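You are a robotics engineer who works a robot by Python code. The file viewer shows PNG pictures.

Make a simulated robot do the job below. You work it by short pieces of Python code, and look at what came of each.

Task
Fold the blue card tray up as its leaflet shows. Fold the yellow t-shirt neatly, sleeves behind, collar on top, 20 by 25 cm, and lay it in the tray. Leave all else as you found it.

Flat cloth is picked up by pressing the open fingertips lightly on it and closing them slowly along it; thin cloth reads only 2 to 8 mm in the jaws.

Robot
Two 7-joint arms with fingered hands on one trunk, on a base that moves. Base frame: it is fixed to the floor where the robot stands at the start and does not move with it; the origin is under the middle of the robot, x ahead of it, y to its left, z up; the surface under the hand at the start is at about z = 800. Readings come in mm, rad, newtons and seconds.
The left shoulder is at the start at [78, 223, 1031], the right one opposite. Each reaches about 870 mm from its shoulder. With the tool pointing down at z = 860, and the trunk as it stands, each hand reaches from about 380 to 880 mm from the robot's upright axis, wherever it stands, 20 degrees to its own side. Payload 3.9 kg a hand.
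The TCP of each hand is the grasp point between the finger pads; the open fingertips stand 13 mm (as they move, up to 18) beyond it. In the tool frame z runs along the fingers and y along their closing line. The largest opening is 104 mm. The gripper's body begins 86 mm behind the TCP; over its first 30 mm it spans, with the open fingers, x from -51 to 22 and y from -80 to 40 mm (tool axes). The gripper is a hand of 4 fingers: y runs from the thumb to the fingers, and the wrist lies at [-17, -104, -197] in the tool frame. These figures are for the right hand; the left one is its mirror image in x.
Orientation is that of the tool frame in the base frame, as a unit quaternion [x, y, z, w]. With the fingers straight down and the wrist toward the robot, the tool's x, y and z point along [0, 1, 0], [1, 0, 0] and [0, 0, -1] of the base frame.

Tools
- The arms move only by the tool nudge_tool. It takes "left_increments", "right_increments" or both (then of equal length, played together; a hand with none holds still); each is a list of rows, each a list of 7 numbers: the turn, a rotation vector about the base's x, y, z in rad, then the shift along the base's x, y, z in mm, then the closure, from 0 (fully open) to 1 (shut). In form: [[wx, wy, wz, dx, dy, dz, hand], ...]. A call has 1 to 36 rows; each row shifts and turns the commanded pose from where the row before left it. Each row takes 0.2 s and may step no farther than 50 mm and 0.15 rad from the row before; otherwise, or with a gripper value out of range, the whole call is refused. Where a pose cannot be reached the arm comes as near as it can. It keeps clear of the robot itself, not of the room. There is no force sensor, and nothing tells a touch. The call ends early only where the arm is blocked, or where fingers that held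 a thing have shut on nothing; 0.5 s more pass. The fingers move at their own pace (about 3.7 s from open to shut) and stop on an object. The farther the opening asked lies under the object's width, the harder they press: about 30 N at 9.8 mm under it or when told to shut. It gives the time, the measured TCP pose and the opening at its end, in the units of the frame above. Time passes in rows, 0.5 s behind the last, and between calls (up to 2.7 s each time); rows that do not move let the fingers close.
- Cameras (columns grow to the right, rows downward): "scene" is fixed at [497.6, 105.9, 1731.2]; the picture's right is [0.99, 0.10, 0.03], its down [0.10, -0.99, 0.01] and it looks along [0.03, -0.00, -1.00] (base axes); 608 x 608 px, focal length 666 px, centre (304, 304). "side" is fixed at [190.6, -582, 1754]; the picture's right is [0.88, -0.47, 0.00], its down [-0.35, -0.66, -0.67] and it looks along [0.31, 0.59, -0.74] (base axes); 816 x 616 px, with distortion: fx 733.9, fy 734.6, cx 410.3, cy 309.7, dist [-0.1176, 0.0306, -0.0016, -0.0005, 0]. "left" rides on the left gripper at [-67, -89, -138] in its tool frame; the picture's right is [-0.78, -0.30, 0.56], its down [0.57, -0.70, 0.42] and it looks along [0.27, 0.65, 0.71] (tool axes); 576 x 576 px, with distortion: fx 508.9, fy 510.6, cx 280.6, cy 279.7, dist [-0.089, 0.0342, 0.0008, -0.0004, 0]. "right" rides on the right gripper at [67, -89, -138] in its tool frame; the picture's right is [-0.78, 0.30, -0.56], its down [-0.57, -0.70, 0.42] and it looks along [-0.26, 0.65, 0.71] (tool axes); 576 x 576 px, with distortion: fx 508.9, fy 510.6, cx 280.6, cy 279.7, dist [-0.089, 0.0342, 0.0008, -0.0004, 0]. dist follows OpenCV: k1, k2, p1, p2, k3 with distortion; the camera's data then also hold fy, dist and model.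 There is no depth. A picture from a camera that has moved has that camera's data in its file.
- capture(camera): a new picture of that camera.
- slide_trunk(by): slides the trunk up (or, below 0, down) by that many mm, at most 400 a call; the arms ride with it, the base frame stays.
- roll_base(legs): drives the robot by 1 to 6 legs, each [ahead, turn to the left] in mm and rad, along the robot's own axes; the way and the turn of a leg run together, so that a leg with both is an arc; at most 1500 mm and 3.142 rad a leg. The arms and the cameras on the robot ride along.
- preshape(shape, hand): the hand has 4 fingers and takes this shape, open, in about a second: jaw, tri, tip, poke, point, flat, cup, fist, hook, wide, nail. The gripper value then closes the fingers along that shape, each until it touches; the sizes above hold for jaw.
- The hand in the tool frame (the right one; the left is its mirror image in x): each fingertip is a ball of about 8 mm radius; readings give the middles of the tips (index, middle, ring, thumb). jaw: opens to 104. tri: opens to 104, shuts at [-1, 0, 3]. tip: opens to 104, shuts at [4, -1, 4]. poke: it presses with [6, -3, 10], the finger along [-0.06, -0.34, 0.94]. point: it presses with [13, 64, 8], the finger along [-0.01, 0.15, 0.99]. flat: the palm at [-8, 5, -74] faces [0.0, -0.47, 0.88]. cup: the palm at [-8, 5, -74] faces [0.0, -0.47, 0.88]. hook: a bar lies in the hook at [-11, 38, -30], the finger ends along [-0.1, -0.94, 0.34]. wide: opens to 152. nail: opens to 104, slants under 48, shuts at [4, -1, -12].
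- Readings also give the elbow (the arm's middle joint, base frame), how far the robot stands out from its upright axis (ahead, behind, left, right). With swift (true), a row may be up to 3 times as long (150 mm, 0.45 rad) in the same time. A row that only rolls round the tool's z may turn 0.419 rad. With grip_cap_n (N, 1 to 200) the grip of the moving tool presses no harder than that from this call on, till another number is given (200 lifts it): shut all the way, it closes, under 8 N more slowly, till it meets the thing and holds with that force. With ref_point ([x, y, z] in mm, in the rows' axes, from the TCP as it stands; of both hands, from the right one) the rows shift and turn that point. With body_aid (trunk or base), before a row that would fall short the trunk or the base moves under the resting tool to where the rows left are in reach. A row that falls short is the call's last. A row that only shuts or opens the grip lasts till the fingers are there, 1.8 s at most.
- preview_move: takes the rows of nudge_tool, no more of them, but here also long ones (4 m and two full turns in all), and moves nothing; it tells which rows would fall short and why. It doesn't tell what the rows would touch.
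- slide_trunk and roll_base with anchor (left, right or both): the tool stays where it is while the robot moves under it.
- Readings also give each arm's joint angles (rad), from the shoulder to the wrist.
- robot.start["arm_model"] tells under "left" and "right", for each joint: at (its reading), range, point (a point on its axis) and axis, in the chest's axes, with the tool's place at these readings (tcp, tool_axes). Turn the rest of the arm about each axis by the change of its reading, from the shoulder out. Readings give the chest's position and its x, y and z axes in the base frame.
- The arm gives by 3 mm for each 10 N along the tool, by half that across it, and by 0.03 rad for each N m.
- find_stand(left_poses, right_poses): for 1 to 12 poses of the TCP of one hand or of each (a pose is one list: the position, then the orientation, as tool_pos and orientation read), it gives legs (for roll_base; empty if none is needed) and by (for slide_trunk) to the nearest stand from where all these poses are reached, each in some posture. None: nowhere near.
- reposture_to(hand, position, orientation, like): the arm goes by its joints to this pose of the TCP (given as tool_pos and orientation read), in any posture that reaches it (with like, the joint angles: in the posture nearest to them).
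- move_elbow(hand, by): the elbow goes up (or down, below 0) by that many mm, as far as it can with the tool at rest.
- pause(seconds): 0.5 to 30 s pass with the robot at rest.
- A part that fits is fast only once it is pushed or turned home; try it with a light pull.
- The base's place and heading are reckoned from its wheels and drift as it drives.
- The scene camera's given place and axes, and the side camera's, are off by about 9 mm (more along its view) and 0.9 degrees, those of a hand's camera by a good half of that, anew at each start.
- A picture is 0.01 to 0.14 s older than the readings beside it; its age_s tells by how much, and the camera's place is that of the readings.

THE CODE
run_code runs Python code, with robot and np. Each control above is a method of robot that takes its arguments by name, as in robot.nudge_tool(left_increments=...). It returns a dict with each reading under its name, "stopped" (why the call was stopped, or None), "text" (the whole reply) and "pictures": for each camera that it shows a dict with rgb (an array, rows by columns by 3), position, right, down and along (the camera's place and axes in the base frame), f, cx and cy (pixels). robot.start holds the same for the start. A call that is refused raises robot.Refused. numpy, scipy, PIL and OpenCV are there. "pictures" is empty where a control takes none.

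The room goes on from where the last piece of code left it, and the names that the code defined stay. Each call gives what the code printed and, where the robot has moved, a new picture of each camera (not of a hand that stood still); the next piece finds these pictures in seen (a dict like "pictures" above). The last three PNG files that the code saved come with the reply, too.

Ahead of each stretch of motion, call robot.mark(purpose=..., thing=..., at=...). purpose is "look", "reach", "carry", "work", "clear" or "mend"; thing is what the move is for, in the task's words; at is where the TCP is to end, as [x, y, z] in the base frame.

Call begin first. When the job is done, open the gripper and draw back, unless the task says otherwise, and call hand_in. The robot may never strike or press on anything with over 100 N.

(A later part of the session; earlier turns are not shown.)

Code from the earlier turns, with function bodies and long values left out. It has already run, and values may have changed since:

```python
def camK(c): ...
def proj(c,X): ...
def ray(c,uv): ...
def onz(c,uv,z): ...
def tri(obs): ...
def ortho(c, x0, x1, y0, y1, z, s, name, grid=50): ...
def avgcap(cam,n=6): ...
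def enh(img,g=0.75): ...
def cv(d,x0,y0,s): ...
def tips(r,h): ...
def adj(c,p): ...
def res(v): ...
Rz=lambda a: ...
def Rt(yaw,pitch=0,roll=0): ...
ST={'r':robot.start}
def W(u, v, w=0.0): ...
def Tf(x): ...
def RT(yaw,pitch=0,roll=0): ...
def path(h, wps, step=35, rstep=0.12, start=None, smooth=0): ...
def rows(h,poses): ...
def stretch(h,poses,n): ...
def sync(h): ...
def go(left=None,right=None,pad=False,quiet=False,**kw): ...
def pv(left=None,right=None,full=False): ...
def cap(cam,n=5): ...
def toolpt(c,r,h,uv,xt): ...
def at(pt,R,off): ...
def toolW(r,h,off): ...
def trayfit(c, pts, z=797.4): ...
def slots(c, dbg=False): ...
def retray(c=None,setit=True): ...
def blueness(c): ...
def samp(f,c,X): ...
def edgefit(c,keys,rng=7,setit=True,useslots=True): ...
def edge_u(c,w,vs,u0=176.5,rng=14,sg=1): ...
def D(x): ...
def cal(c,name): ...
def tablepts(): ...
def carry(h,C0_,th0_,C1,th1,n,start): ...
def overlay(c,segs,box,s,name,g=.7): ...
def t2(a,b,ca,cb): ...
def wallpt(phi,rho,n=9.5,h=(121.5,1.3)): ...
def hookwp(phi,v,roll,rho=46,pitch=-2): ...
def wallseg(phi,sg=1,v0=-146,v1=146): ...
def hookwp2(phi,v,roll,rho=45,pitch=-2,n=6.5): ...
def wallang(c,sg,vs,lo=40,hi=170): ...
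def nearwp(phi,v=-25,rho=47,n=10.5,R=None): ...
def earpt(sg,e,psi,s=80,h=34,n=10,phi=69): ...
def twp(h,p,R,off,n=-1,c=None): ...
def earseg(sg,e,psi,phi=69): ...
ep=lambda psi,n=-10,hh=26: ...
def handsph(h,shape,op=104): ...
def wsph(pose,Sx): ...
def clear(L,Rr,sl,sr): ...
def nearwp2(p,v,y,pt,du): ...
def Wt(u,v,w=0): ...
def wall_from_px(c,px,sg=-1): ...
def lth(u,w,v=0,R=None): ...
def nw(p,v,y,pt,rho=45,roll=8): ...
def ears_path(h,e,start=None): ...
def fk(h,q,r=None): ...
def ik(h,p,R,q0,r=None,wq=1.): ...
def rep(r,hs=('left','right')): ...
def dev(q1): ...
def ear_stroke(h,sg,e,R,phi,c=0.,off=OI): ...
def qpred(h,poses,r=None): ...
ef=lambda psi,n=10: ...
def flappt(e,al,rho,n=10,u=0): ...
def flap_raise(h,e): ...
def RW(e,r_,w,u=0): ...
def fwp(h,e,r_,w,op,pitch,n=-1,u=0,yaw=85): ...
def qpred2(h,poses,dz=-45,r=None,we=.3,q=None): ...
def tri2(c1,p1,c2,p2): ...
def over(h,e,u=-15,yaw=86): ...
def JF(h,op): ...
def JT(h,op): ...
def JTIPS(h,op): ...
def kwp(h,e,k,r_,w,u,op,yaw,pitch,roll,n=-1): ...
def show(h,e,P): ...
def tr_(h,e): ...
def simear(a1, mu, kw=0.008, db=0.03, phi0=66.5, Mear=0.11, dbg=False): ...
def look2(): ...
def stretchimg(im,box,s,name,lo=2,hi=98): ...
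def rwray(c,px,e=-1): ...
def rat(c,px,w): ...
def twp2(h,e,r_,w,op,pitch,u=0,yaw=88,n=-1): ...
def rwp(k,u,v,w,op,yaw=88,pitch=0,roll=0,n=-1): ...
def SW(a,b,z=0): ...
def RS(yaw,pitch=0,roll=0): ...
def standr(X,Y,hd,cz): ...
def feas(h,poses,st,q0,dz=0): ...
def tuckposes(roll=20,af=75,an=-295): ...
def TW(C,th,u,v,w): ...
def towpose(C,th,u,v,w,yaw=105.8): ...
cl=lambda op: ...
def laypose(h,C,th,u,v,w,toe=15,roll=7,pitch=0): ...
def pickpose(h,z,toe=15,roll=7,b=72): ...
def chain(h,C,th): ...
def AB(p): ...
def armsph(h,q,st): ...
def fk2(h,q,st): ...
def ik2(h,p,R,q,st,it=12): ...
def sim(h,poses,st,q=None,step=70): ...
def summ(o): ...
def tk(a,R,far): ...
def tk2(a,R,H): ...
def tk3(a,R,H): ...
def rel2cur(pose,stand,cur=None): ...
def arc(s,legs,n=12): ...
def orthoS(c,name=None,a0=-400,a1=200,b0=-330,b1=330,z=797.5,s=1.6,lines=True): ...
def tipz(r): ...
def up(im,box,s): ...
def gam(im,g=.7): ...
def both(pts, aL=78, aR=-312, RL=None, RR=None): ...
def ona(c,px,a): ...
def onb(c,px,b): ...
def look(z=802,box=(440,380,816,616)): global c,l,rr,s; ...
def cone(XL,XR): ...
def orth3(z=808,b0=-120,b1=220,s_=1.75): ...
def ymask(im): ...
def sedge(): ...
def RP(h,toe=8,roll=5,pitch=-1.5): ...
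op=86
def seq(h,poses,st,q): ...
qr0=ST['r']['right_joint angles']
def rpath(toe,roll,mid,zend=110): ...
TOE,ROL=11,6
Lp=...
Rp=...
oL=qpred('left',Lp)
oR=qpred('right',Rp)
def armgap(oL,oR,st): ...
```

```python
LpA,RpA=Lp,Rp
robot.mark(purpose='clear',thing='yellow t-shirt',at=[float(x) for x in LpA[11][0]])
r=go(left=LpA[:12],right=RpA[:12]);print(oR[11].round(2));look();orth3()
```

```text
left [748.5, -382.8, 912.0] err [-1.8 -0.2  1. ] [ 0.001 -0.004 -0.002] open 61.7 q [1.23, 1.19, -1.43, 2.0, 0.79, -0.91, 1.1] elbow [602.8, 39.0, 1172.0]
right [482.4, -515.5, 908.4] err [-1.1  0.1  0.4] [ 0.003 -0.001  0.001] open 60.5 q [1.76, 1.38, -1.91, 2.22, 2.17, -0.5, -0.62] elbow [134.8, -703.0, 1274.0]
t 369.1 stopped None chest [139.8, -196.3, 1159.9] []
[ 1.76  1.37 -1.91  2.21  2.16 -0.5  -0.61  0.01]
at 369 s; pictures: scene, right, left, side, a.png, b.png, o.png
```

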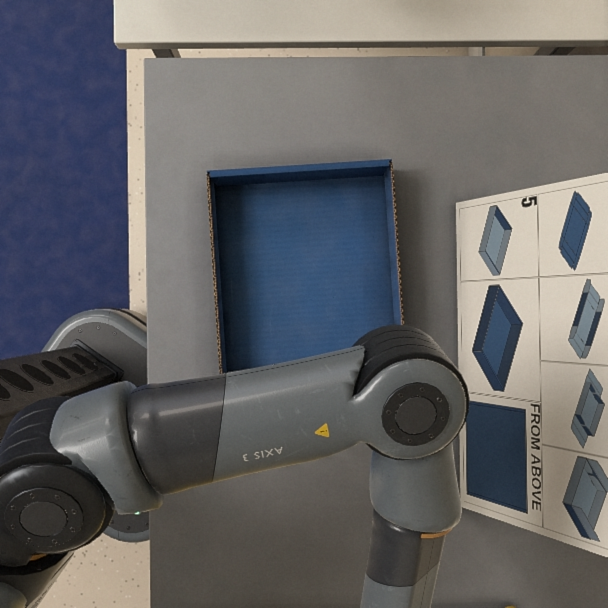

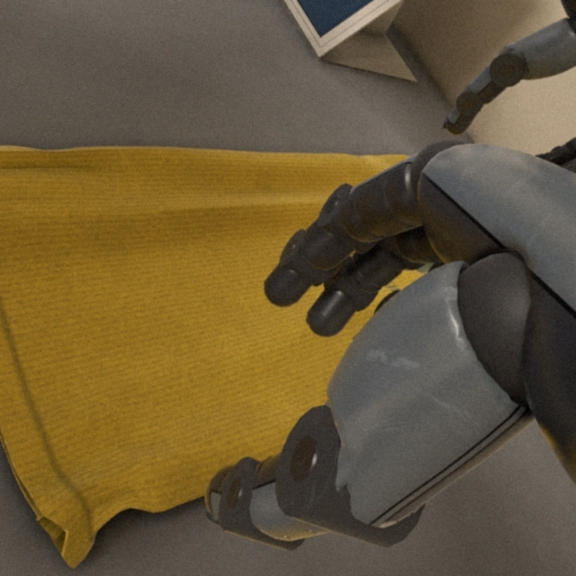

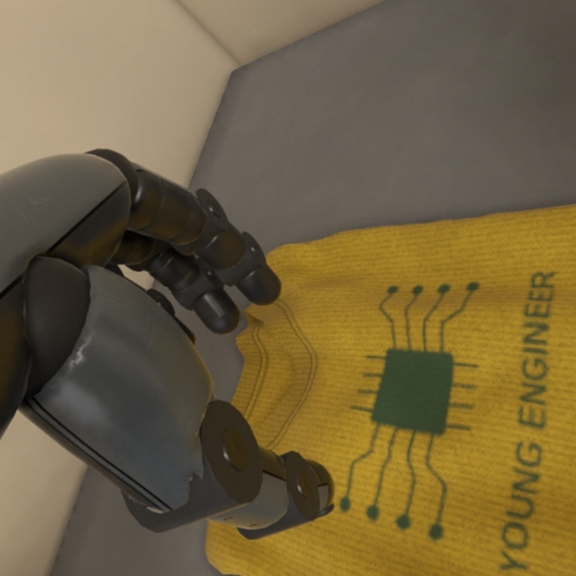

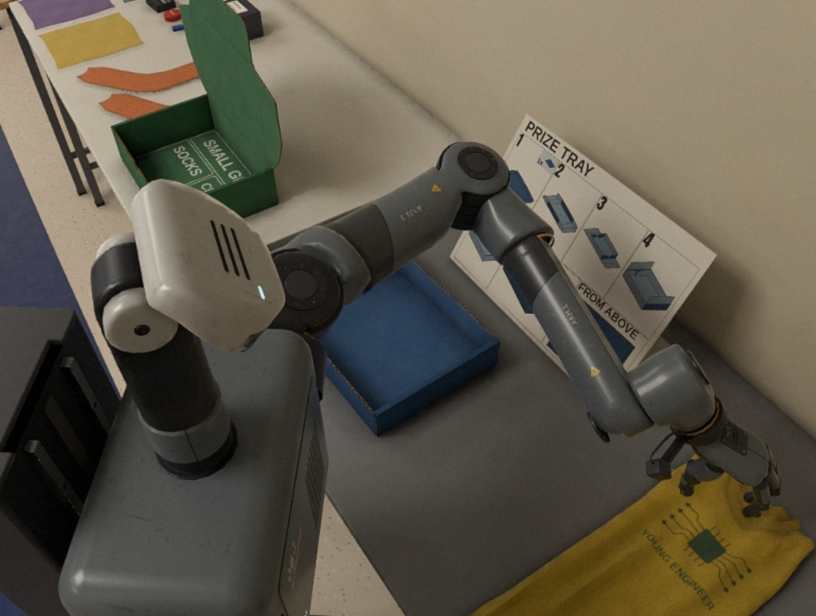

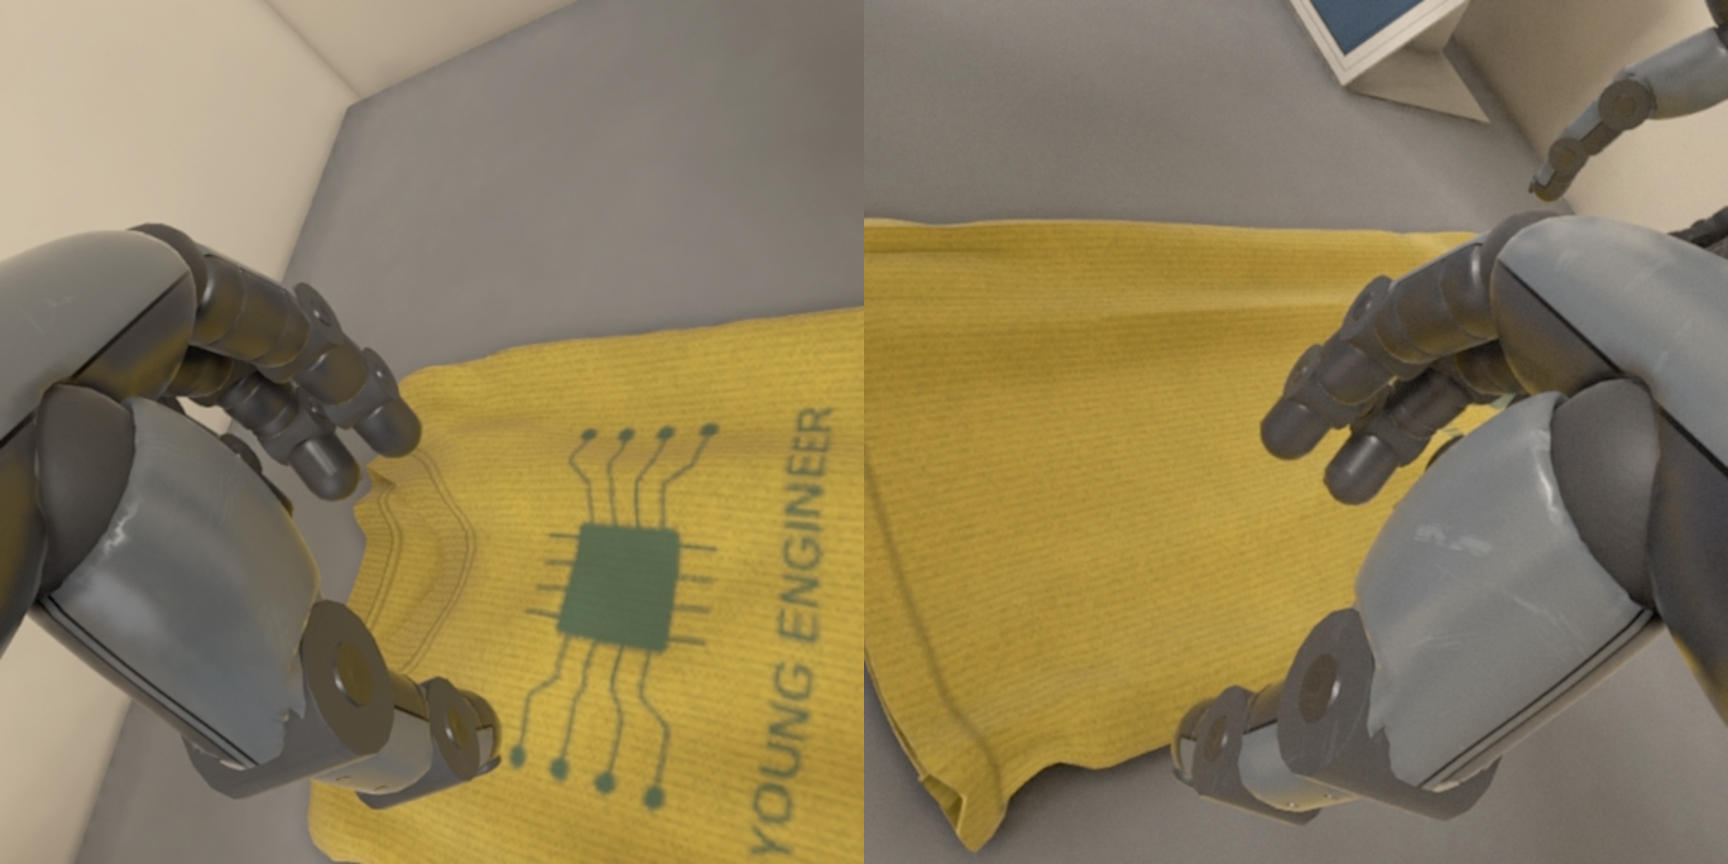

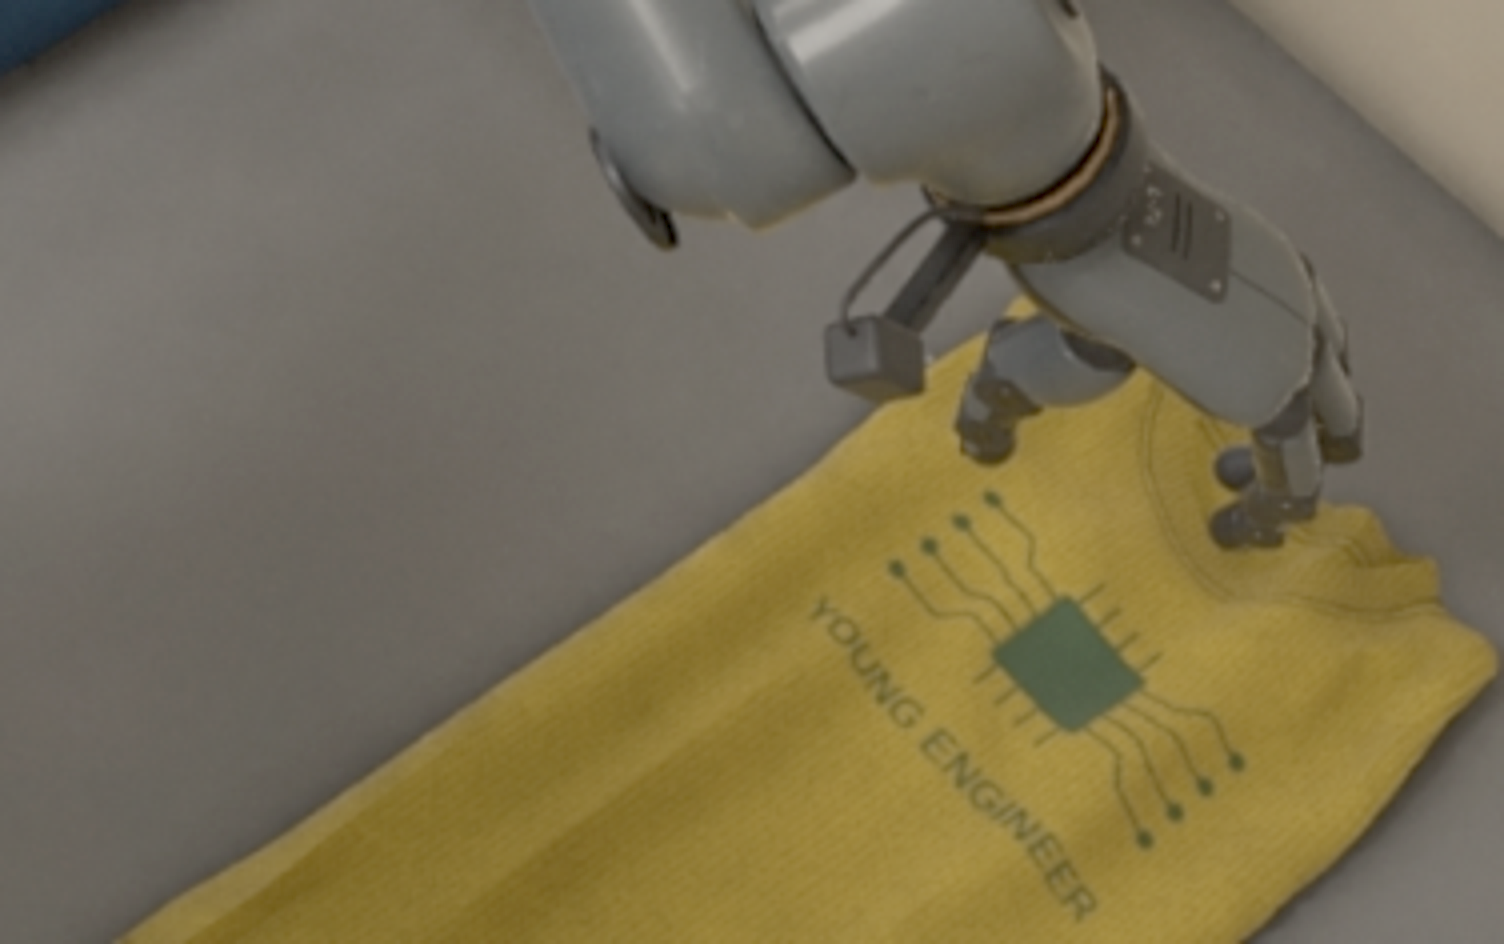

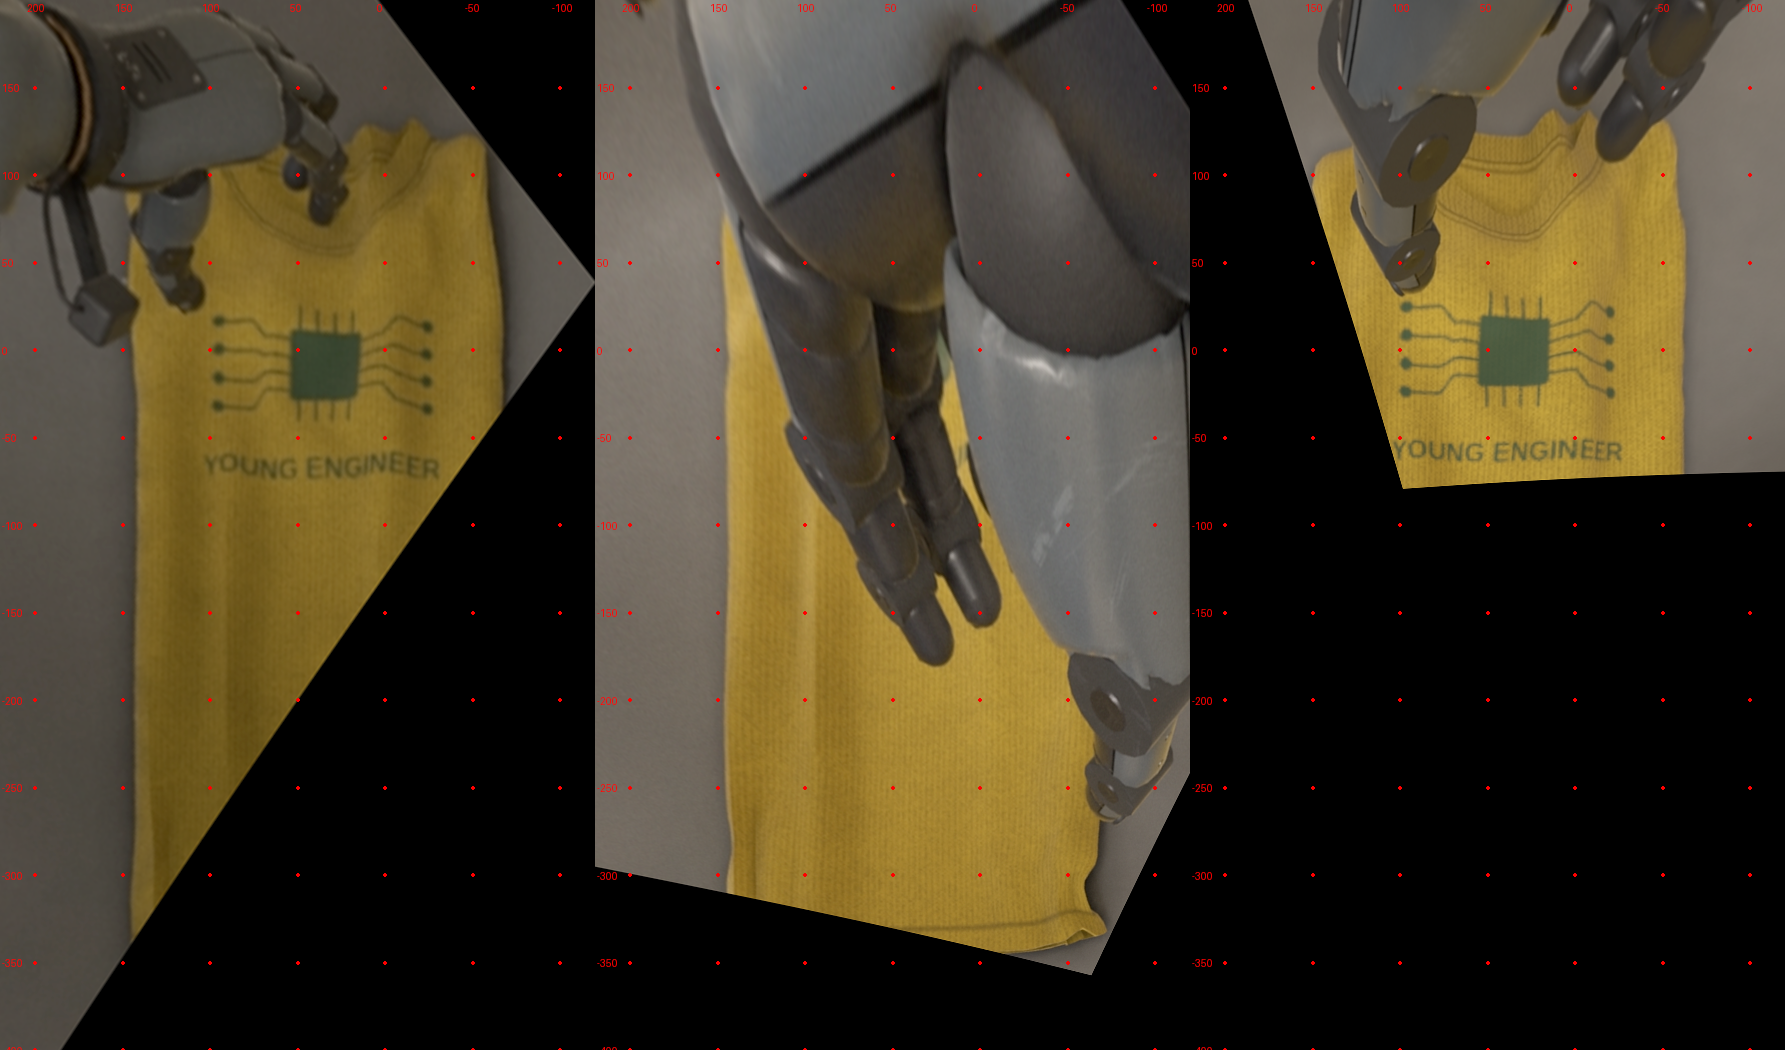

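```python
AP=-107;BL,BR=116,-39
def pickpath(h,mid=None):
    b=BL if h=='left' else BR
    return path(h,(mid or [])+[(SW(AP,b,85),RP(h,TOE,ROL),cl(op),-6),(SW(AP,b,22),None,None,-3)],rstep=.145)
for nm,mid in(('direct',None),('yaw first',[(SW(-262,-46,115),RS(15,-2,8),cl(72),-4)]),('yaw+roll',[(SW(-250,-46,115),RS(15,-2,16),cl(72),-4)])):
    Rp=pickpath('right',mid);ext=path('right',[(SW(AP,BR,330),None,None,-8)],start=Rp[-1])
    o=np.array(ST['r']['right_joint angles']);oR=qpred('right',Rp+ext)
    print(nm,len(Rp),oR[len(Rp)-1].round(2),oR[-1].round(2),'wall',min(round((AB(armsph('right',o[:7],ST['r'])[:,:3])[:,1]-armsph('right',o[:7],ST['r'])[:,3]).min()+322) for o in oR))
Lp=pickpath('left');oL=qpred('left',Lp+path('left',[(SW(AP,BL,330),None,None,-8)],start=Lp[-1]));print(len(Lp),oL[len(Lp)-1].round(2),oL[-1].round(2))
```

```text
right qmin [1.8, 0.47, -2.43, 1.69, 2.04, -0.61, -0.45, 0.0] 
     qmax [2.36, 1.28, -1.97, 2.16, 2.41, 0.13, 0.17, 0.01]
direct 9 [ 2.    0.47 -2.43  1.69  2.31  0.13  0.15  0.  ] [ 2.36  0.95 -2.06  1.74  2.41 -0.61  0.08  0.  ] wall 64
right qmin [1.52, 0.83, -2.23, 1.73, 1.05, -0.81, -0.42, 0.0] 
     qmax [1.98, 1.41, -1.6, 2.35, 2.06, -0.24, 0.87, 0.03]
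yaw first 13 [ 1.52  0.83 -1.94  1.73  1.05 -0.29  0.87  0.  ] [ 1.98  1.07 -1.6   1.8   1.96 -0.81  0.33  0.  ] wall 61
right qmin [1.79, 0.46, -2.45, 1.69, 2.1, -0.62, -0.48, 0.0] 
     qmax [2.34, 1.36, -1.96, 2.21, 2.38, 0.14, 0.22, 0.01]
yaw+roll 13 [ 2.    0.46 -2.45  1.69  2.27  0.14  0.19  0.  ] [ 2.34  0.96 -2.03  1.74  2.38 -0.62  0.1   0.  ] wall 62
left qmin [0.95, 1.08, -1.51, 2.07, 0.35, -1.76, 1.27, 0.0] 
     qmax [1.42, 1.29, -0.95, 2.47, 1.25, -0.99, 2.07, 0.0]
9 [ 0.95  1.08 -1.51  2.24  0.35 -1.42  2.07  0.  ] [ 1.42  1.29 -0.95  2.39  1.25 -1.76  1.81  0.  ]
at 369 s; pictures: none, as the robot has not moved
```

```python
Rp=path('right',[(SW(-262,-46,115),RS(15,-2,8),cl(72),-4),(SW(AP,BR,85),RP('right',TOE,ROL),cl(op),-6),(SW(AP,BR,30),None,None,-2),(SW(AP,BR,18),None,None,-2)],rstep=.145)
Lp=path('left',[(SW(AP+5,BL,100),RP('left',TOE,ROL),cl(op),-8),(SW(AP,BL,85),None,None,-2),(SW(AP,BL,30),None,None,-2),(SW(AP,BL,18),None,None,-2)],rstep=.145)
print(len(Lp),len(Rp),clear(Lp,Rp,'jaw','jaw'));pv(left=Lp,right=Rp);qpred('left',Lp);qpred('right',Rp)
robot.mark(purpose='reach',thing='yellow t-shirt',at=[float(x) for x in Rp[-1][0]])
r=go(left=Lp,right=Rp);tipz(r);look()
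```

```text
14 14 [150, 139, 130, 124, 111, 103, 95, 72, 57, 49, 49, 49, 49, 49]
every row is in reach
left fingertips at the last pose, as now bent (base frame): [[672.0, -352.0, 813.0], [674.0, -332.0, 810.0], [676.0, -309.0, 812.0], [594.0, -335.0, 810.0]]
right fingertips at the last pose, as now bent (base frame): [[682.0, -471.0, 813.0], [688.0, -491.0, 812.0], [694.0, -513.0, 811.0], [611.0, -502.0, 811.0]]
left qmin [0.95, 1.08, -1.53, 2.05, 0.34, -1.49, 1.23, 0.0] 
     qmax [1.2, 1.22, -1.4, 2.37, 0.73, -0.96, 2.08, 0.0]
right qmin [1.51, 0.82, -2.23, 1.73, 1.04, -0.41, -0.42, 0.0] 
     qmax [1.96, 1.41, -1.93, 2.35, 2.06, -0.24, 0.87, 0.03]
left [634.3, -337.6, 815.2] err [-1.4  0.4  1.2] [0.001 0.004 0.001] open 86.0 q [0.96, 1.08, -1.53, 2.23, 0.35, -1.42, 2.09] elbow [592.9, 40.8, 1098.0]
right [648.4, -492.2, 814.5] err [-1.6  0.1  0.5] [-0.001 -0.002 -0.002] open 87.1 q [1.54, 0.82, -1.97, 1.73, 0.99, -0.26, 0.93] elbow [276.9, -666.0, 1194.8]
t 372.4 stopped None chest [139.5, -195.9, 1160.4] []
left tips abz [[-61.6, 95.9, 813.2], [-57.2, 117.4, 810.9], [-52.2, 139.2, 812.4], [-158.8, 125.1, 811.0]] tool [[-11.0, 49.8, 4.3], [11.0, 50.0, 4.3], [33.1, 50.8, 0.5], [-0.8, -51.2, 3.2]]
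right tips abz [[-61.9, -18.8, 812.6], [-56.6, -39.0, 811.2], [-52.7, -63.2, 811.8], [-159.7, -47.4, 809.9]] tool [[10.3, 49.6, 4.4], [-10.6, 50.9, 3.6], [-34.9, 50.2, 0.5], [0.8, -51.9, 3.3]]
at 373 s; pictures: scene, right, left, side, a.png, b.png
```

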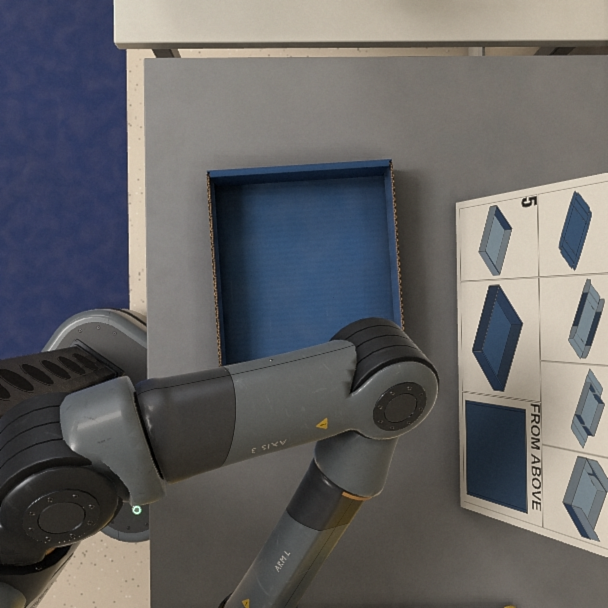

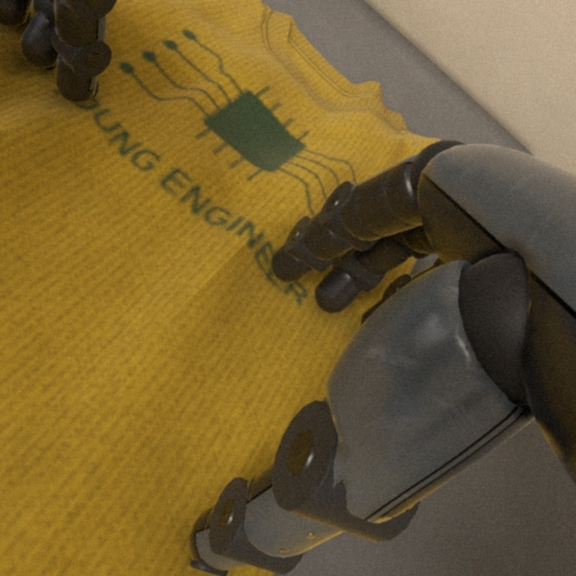

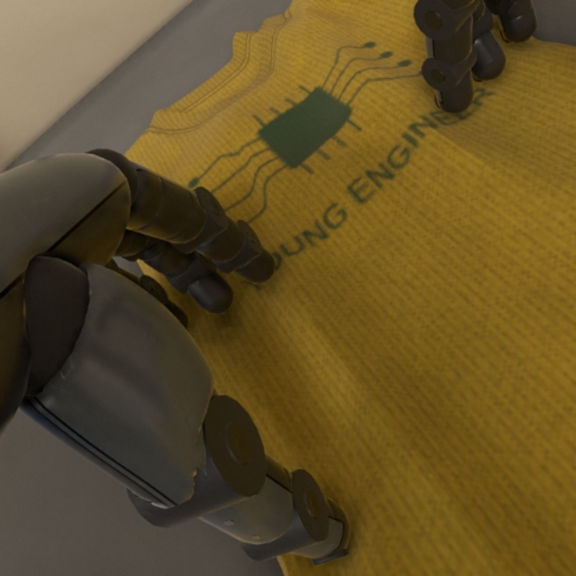

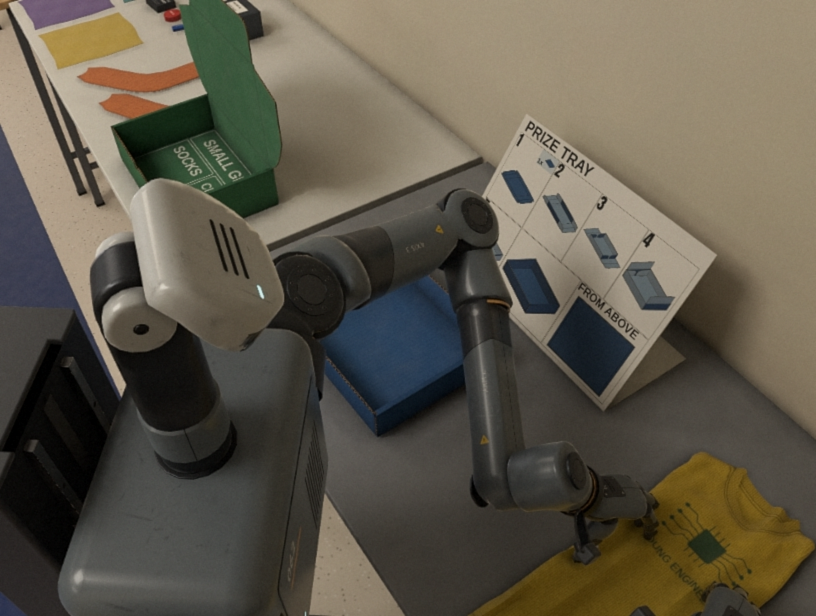

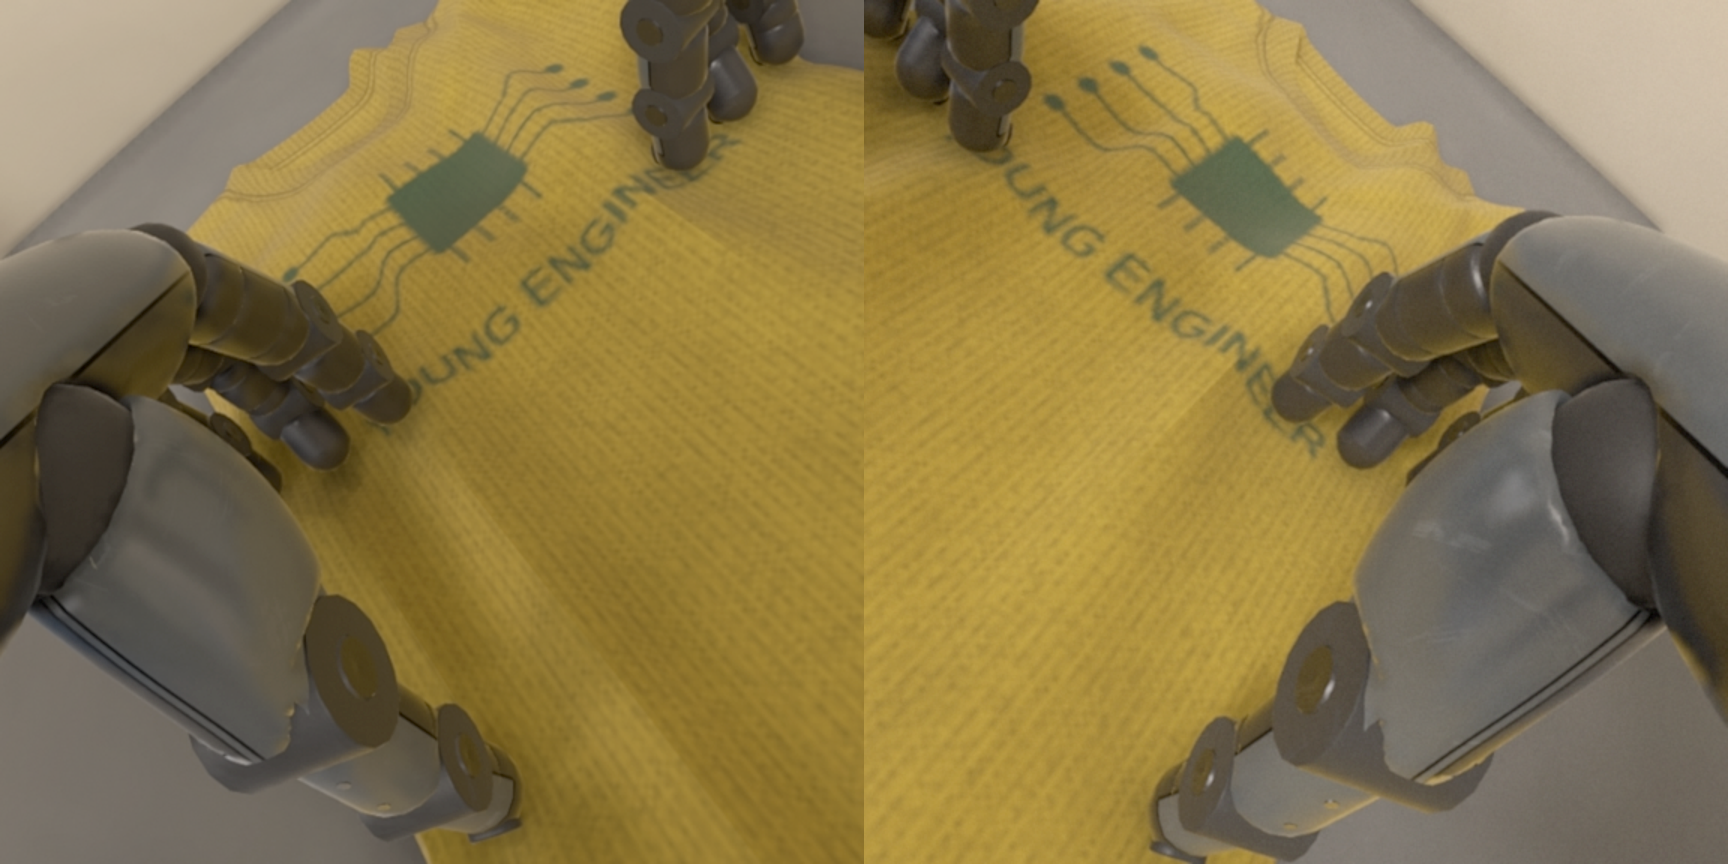

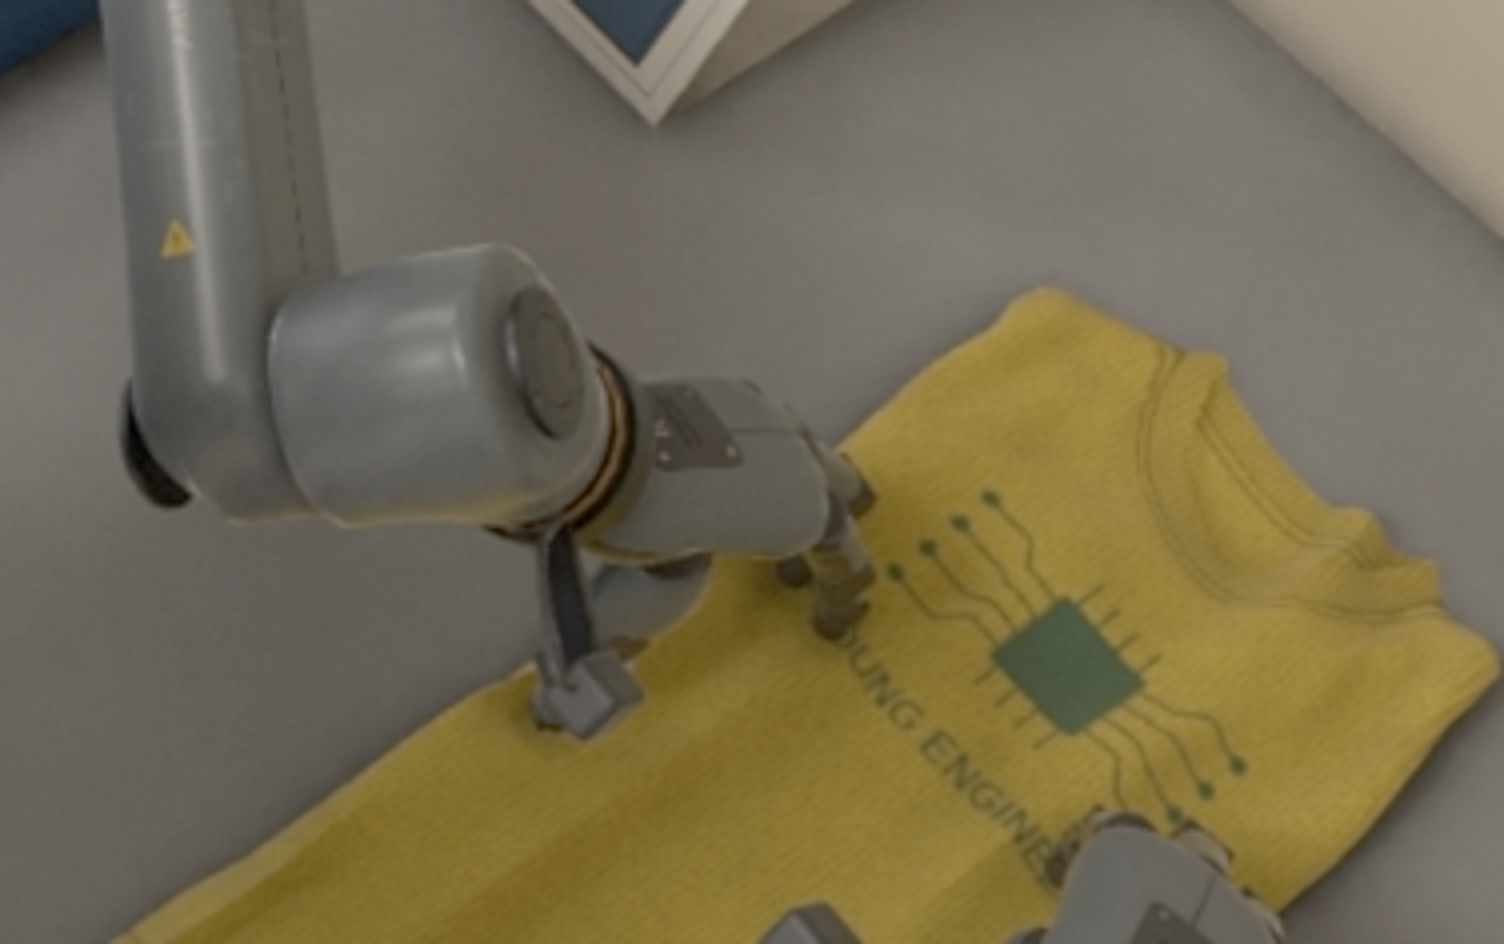

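```python
Lp=path('left',[(SW(AP,BL,14),None,None,-1),(None,None,1.,-20),(None,None,1.,-1)])
Rp=path('right',[(SW(AP,BR,13.5),None,None,-1),(None,None,1.,-20),(None,None,1.,-1)])
robot.mark(purpose='work',thing='yellow t-shirt',at=[float(x) for x in Rp[-1][0]])
r=go(left=Lp,right=Rp);tipz(r);look()
```

```text
left [633.5, -338.1, 812.3] err [-2.2 -0.1  2.3] [-0.    -0.     0.002] open 9.5 q [0.95, 1.07, -1.54, 2.22, 0.34, -1.41, 2.09] elbow [591.9, 39.9, 1096.1]
right [649.1, -491.2, 812.6] err [-0.9  1.1  3.1] [-0.    -0.008  0.002] open 16.9 q [1.52, 0.82, -1.96, 1.72, 0.98, -0.26, 0.93] elbow [277.1, -666.1, 1191.1]
t 383.4 stopped None chest [138.9, -195.5, 1160.3] []
left tips abz [[-98.8, 106.4, 810.5], [-95.0, 124.6, 809.3], [-94.2, 142.8, 808.2], [-117.5, 117.2, 811.9]] tool [[-7.3, 12.0, 2.9], [11.3, 12.3, 2.2], [29.3, 9.6, 1.3], [-0.5, -8.3, 0.2]]
right tips abz [[-95.0, -26.4, 810.9], [-88.8, -44.6, 808.6], [-88.6, -65.3, 808.8], [-118.7, -38.4, 810.3]] tool [[8.4, 14.7, 3.1], [-10.8, 17.2, 3.5], [-31.0, 13.4, 1.1], [1.3, -10.8, 2.1]]
at 383 s; pictures: scene, right, left, side, a.png, b.png
```

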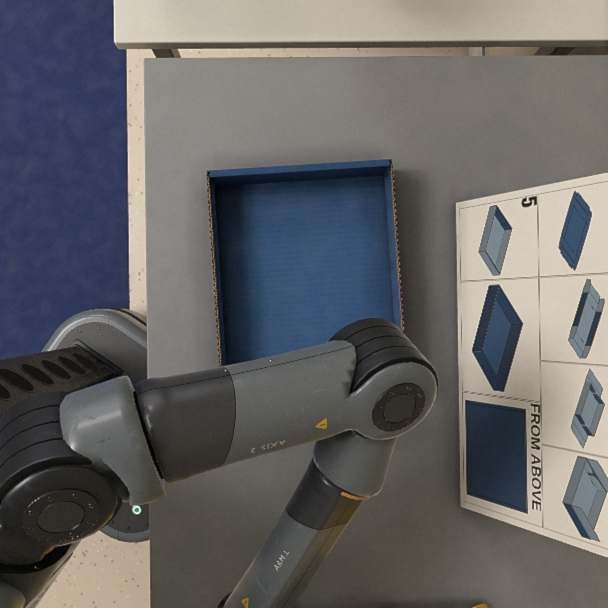

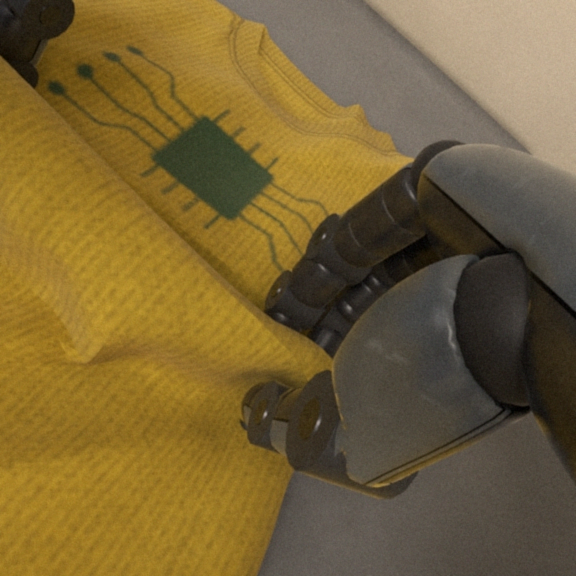

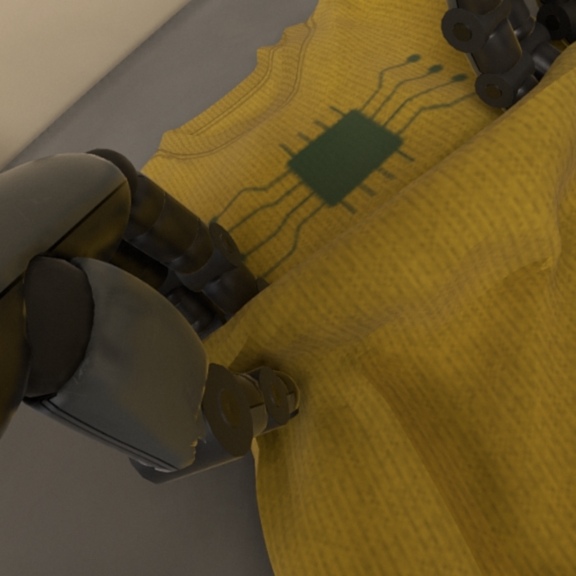

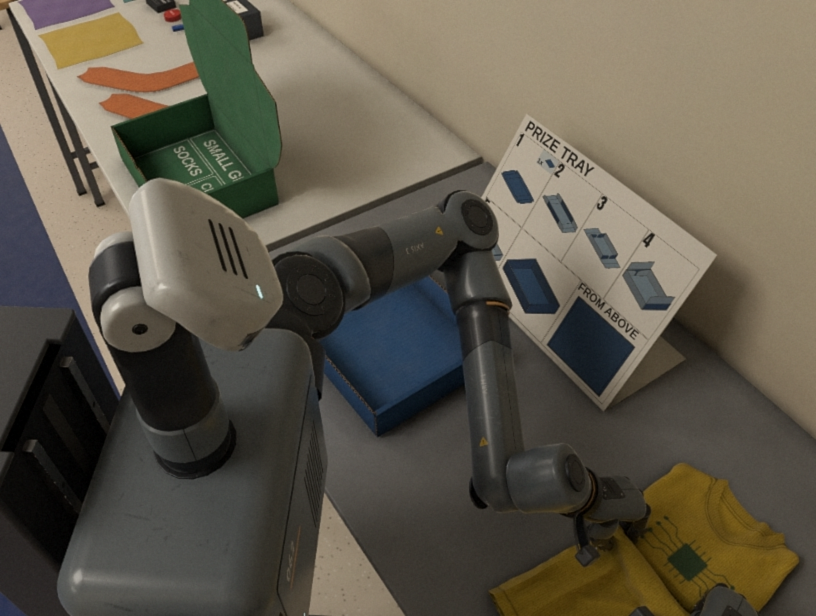

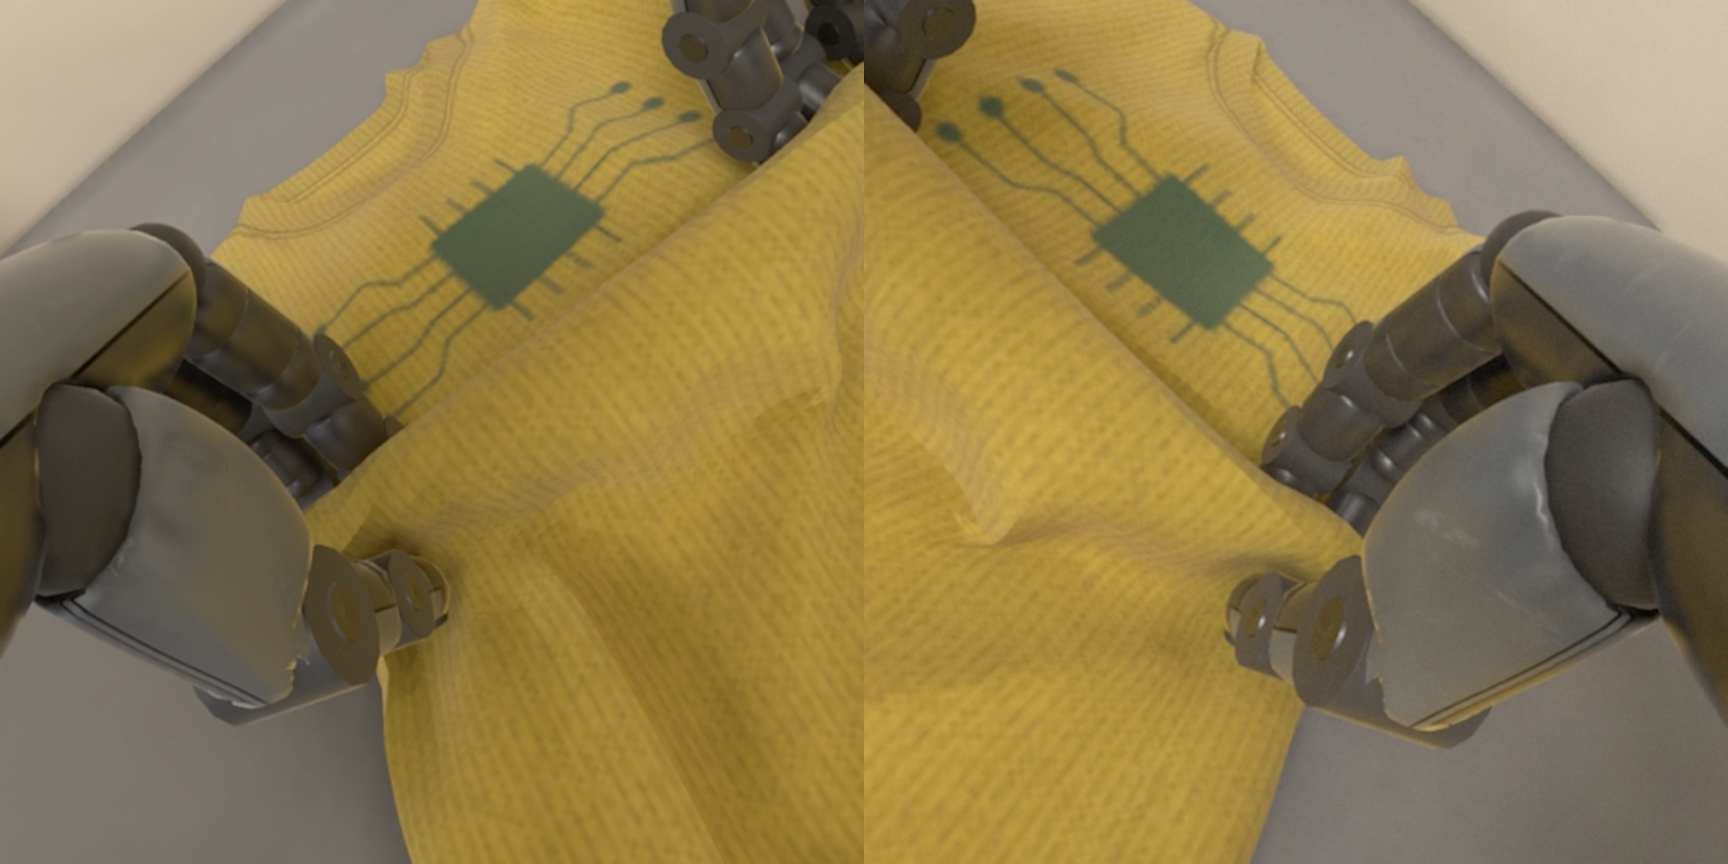

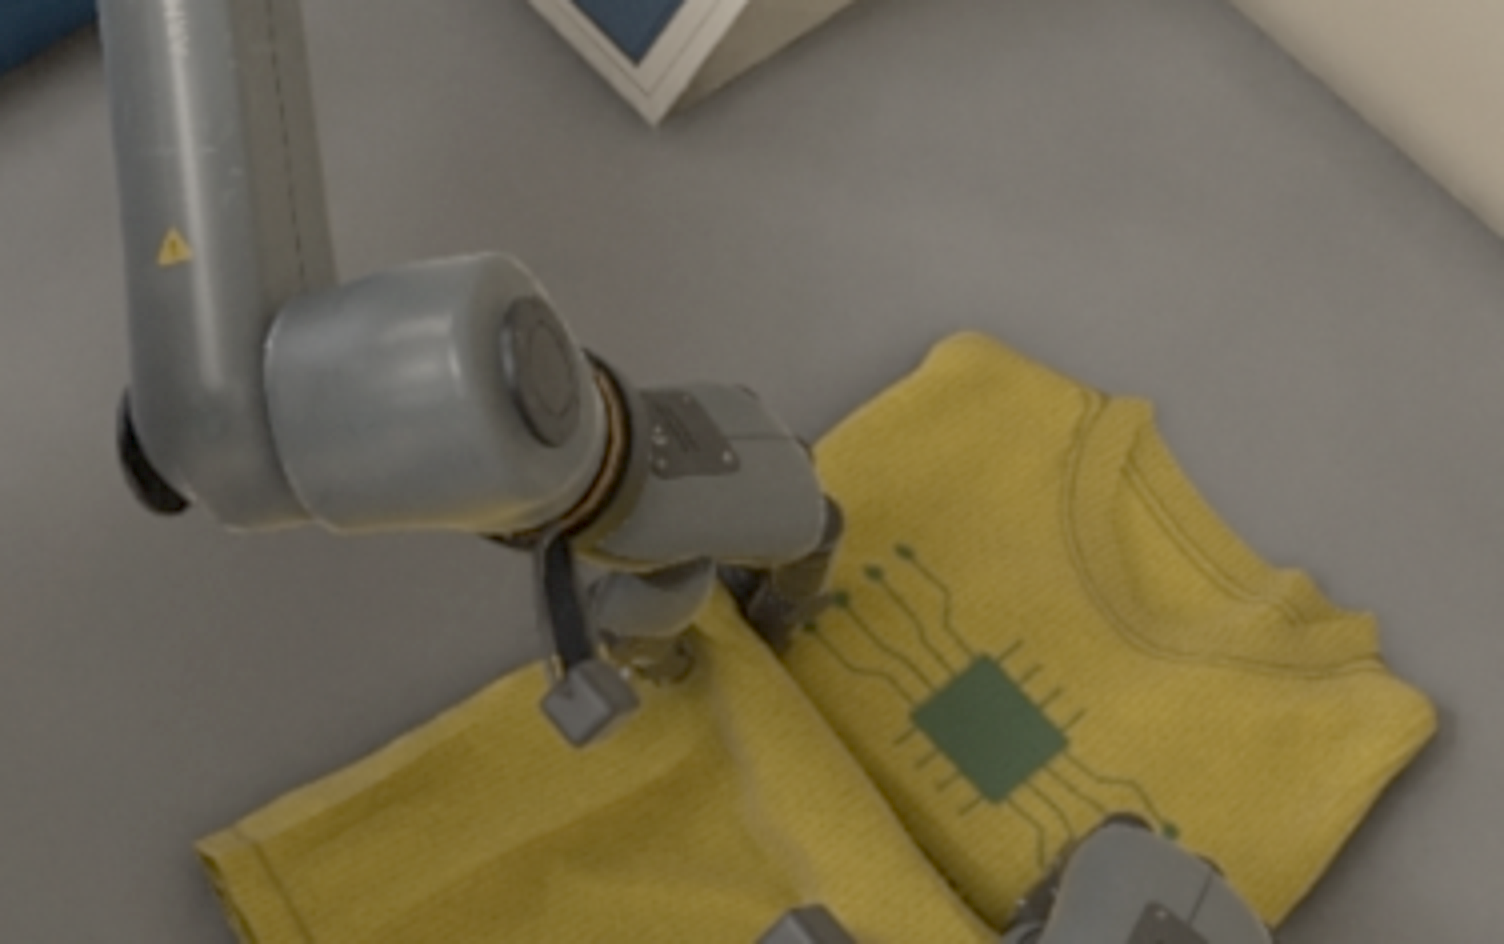

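```python
def lift(pts): return (path('left',[(SW(AP+da,BL+db,z),None,None,n) for da,db,z,n in pts]),path('right',[(SW(AP+da,BR+db,z),None,None,n) for da,db,z,n in pts]))
Lp,Rp=lift([(0,0,24,-1),(0,0,40,-1),(4,0,130,-4)])
pv(left=Lp,right=Rp)
robot.mark(purpose='work',thing='yellow t-shirt',at=[float(x) for x in SW(AP,BR,320)])
r=go(left=Lp,right=Rp);tipz(r);look()
```

```text
every row is in reach
left fingertips at the last pose, as now bent (base frame): [[649.0, -347.0, 925.0], [651.0, -328.0, 923.0], [650.0, -309.0, 923.0], [630.0, -338.0, 925.0]]
right fingertips at the last pose, as now bent (base frame): [[665.0, -479.0, 925.0], [672.0, -497.0, 923.0], [674.0, -517.0, 923.0], [642.0, -493.0, 924.0]]
left [638.1, -337.4, 926.3] err [-1.6  0.2  0.3] [-0.     0.003  0.003] open 6.7 q [1.12, 1.21, -1.36, 2.41, 0.65, -1.53, 2.0] elbow [597.0, 52.9, 1155.0]
right [652.9, -492.2, 926.3] err [-1.1 -0.2  0.3] [-0.001 -0.002 -0.005] open 16.0 q [1.94, 0.87, -2.1, 1.87, 1.53, -0.25, 0.67] elbow [267.1, -642.0, 1300.9]
t 385.3 stopped None chest [140.0, -196.0, 1159.9] []
left tips abz [[-94.2, 105.7, 923.2], [-90.2, 124.2, 920.6], [-92.7, 143.9, 922.8], [-112.8, 117.4, 926.0]] tool [[-8.1, 12.1, 4.3], [10.9, 12.5, 4.9], [29.5, 6.4, 0.6], [-0.5, -8.3, 0.2]]
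right tips abz [[-91.3, -27.8, 924.5], [-85.2, -46.1, 922.2], [-86.5, -66.4, 922.5], [-115.4, -41.2, 923.9]] tool [[8.4, 14.7, 3.1], [-10.8, 17.2, 3.5], [-30.3, 12.1, 1.0], [-0.2, -11.5, 2.1]]
at 386 s; pictures: scene, right, left, side, a.png, b.png
```

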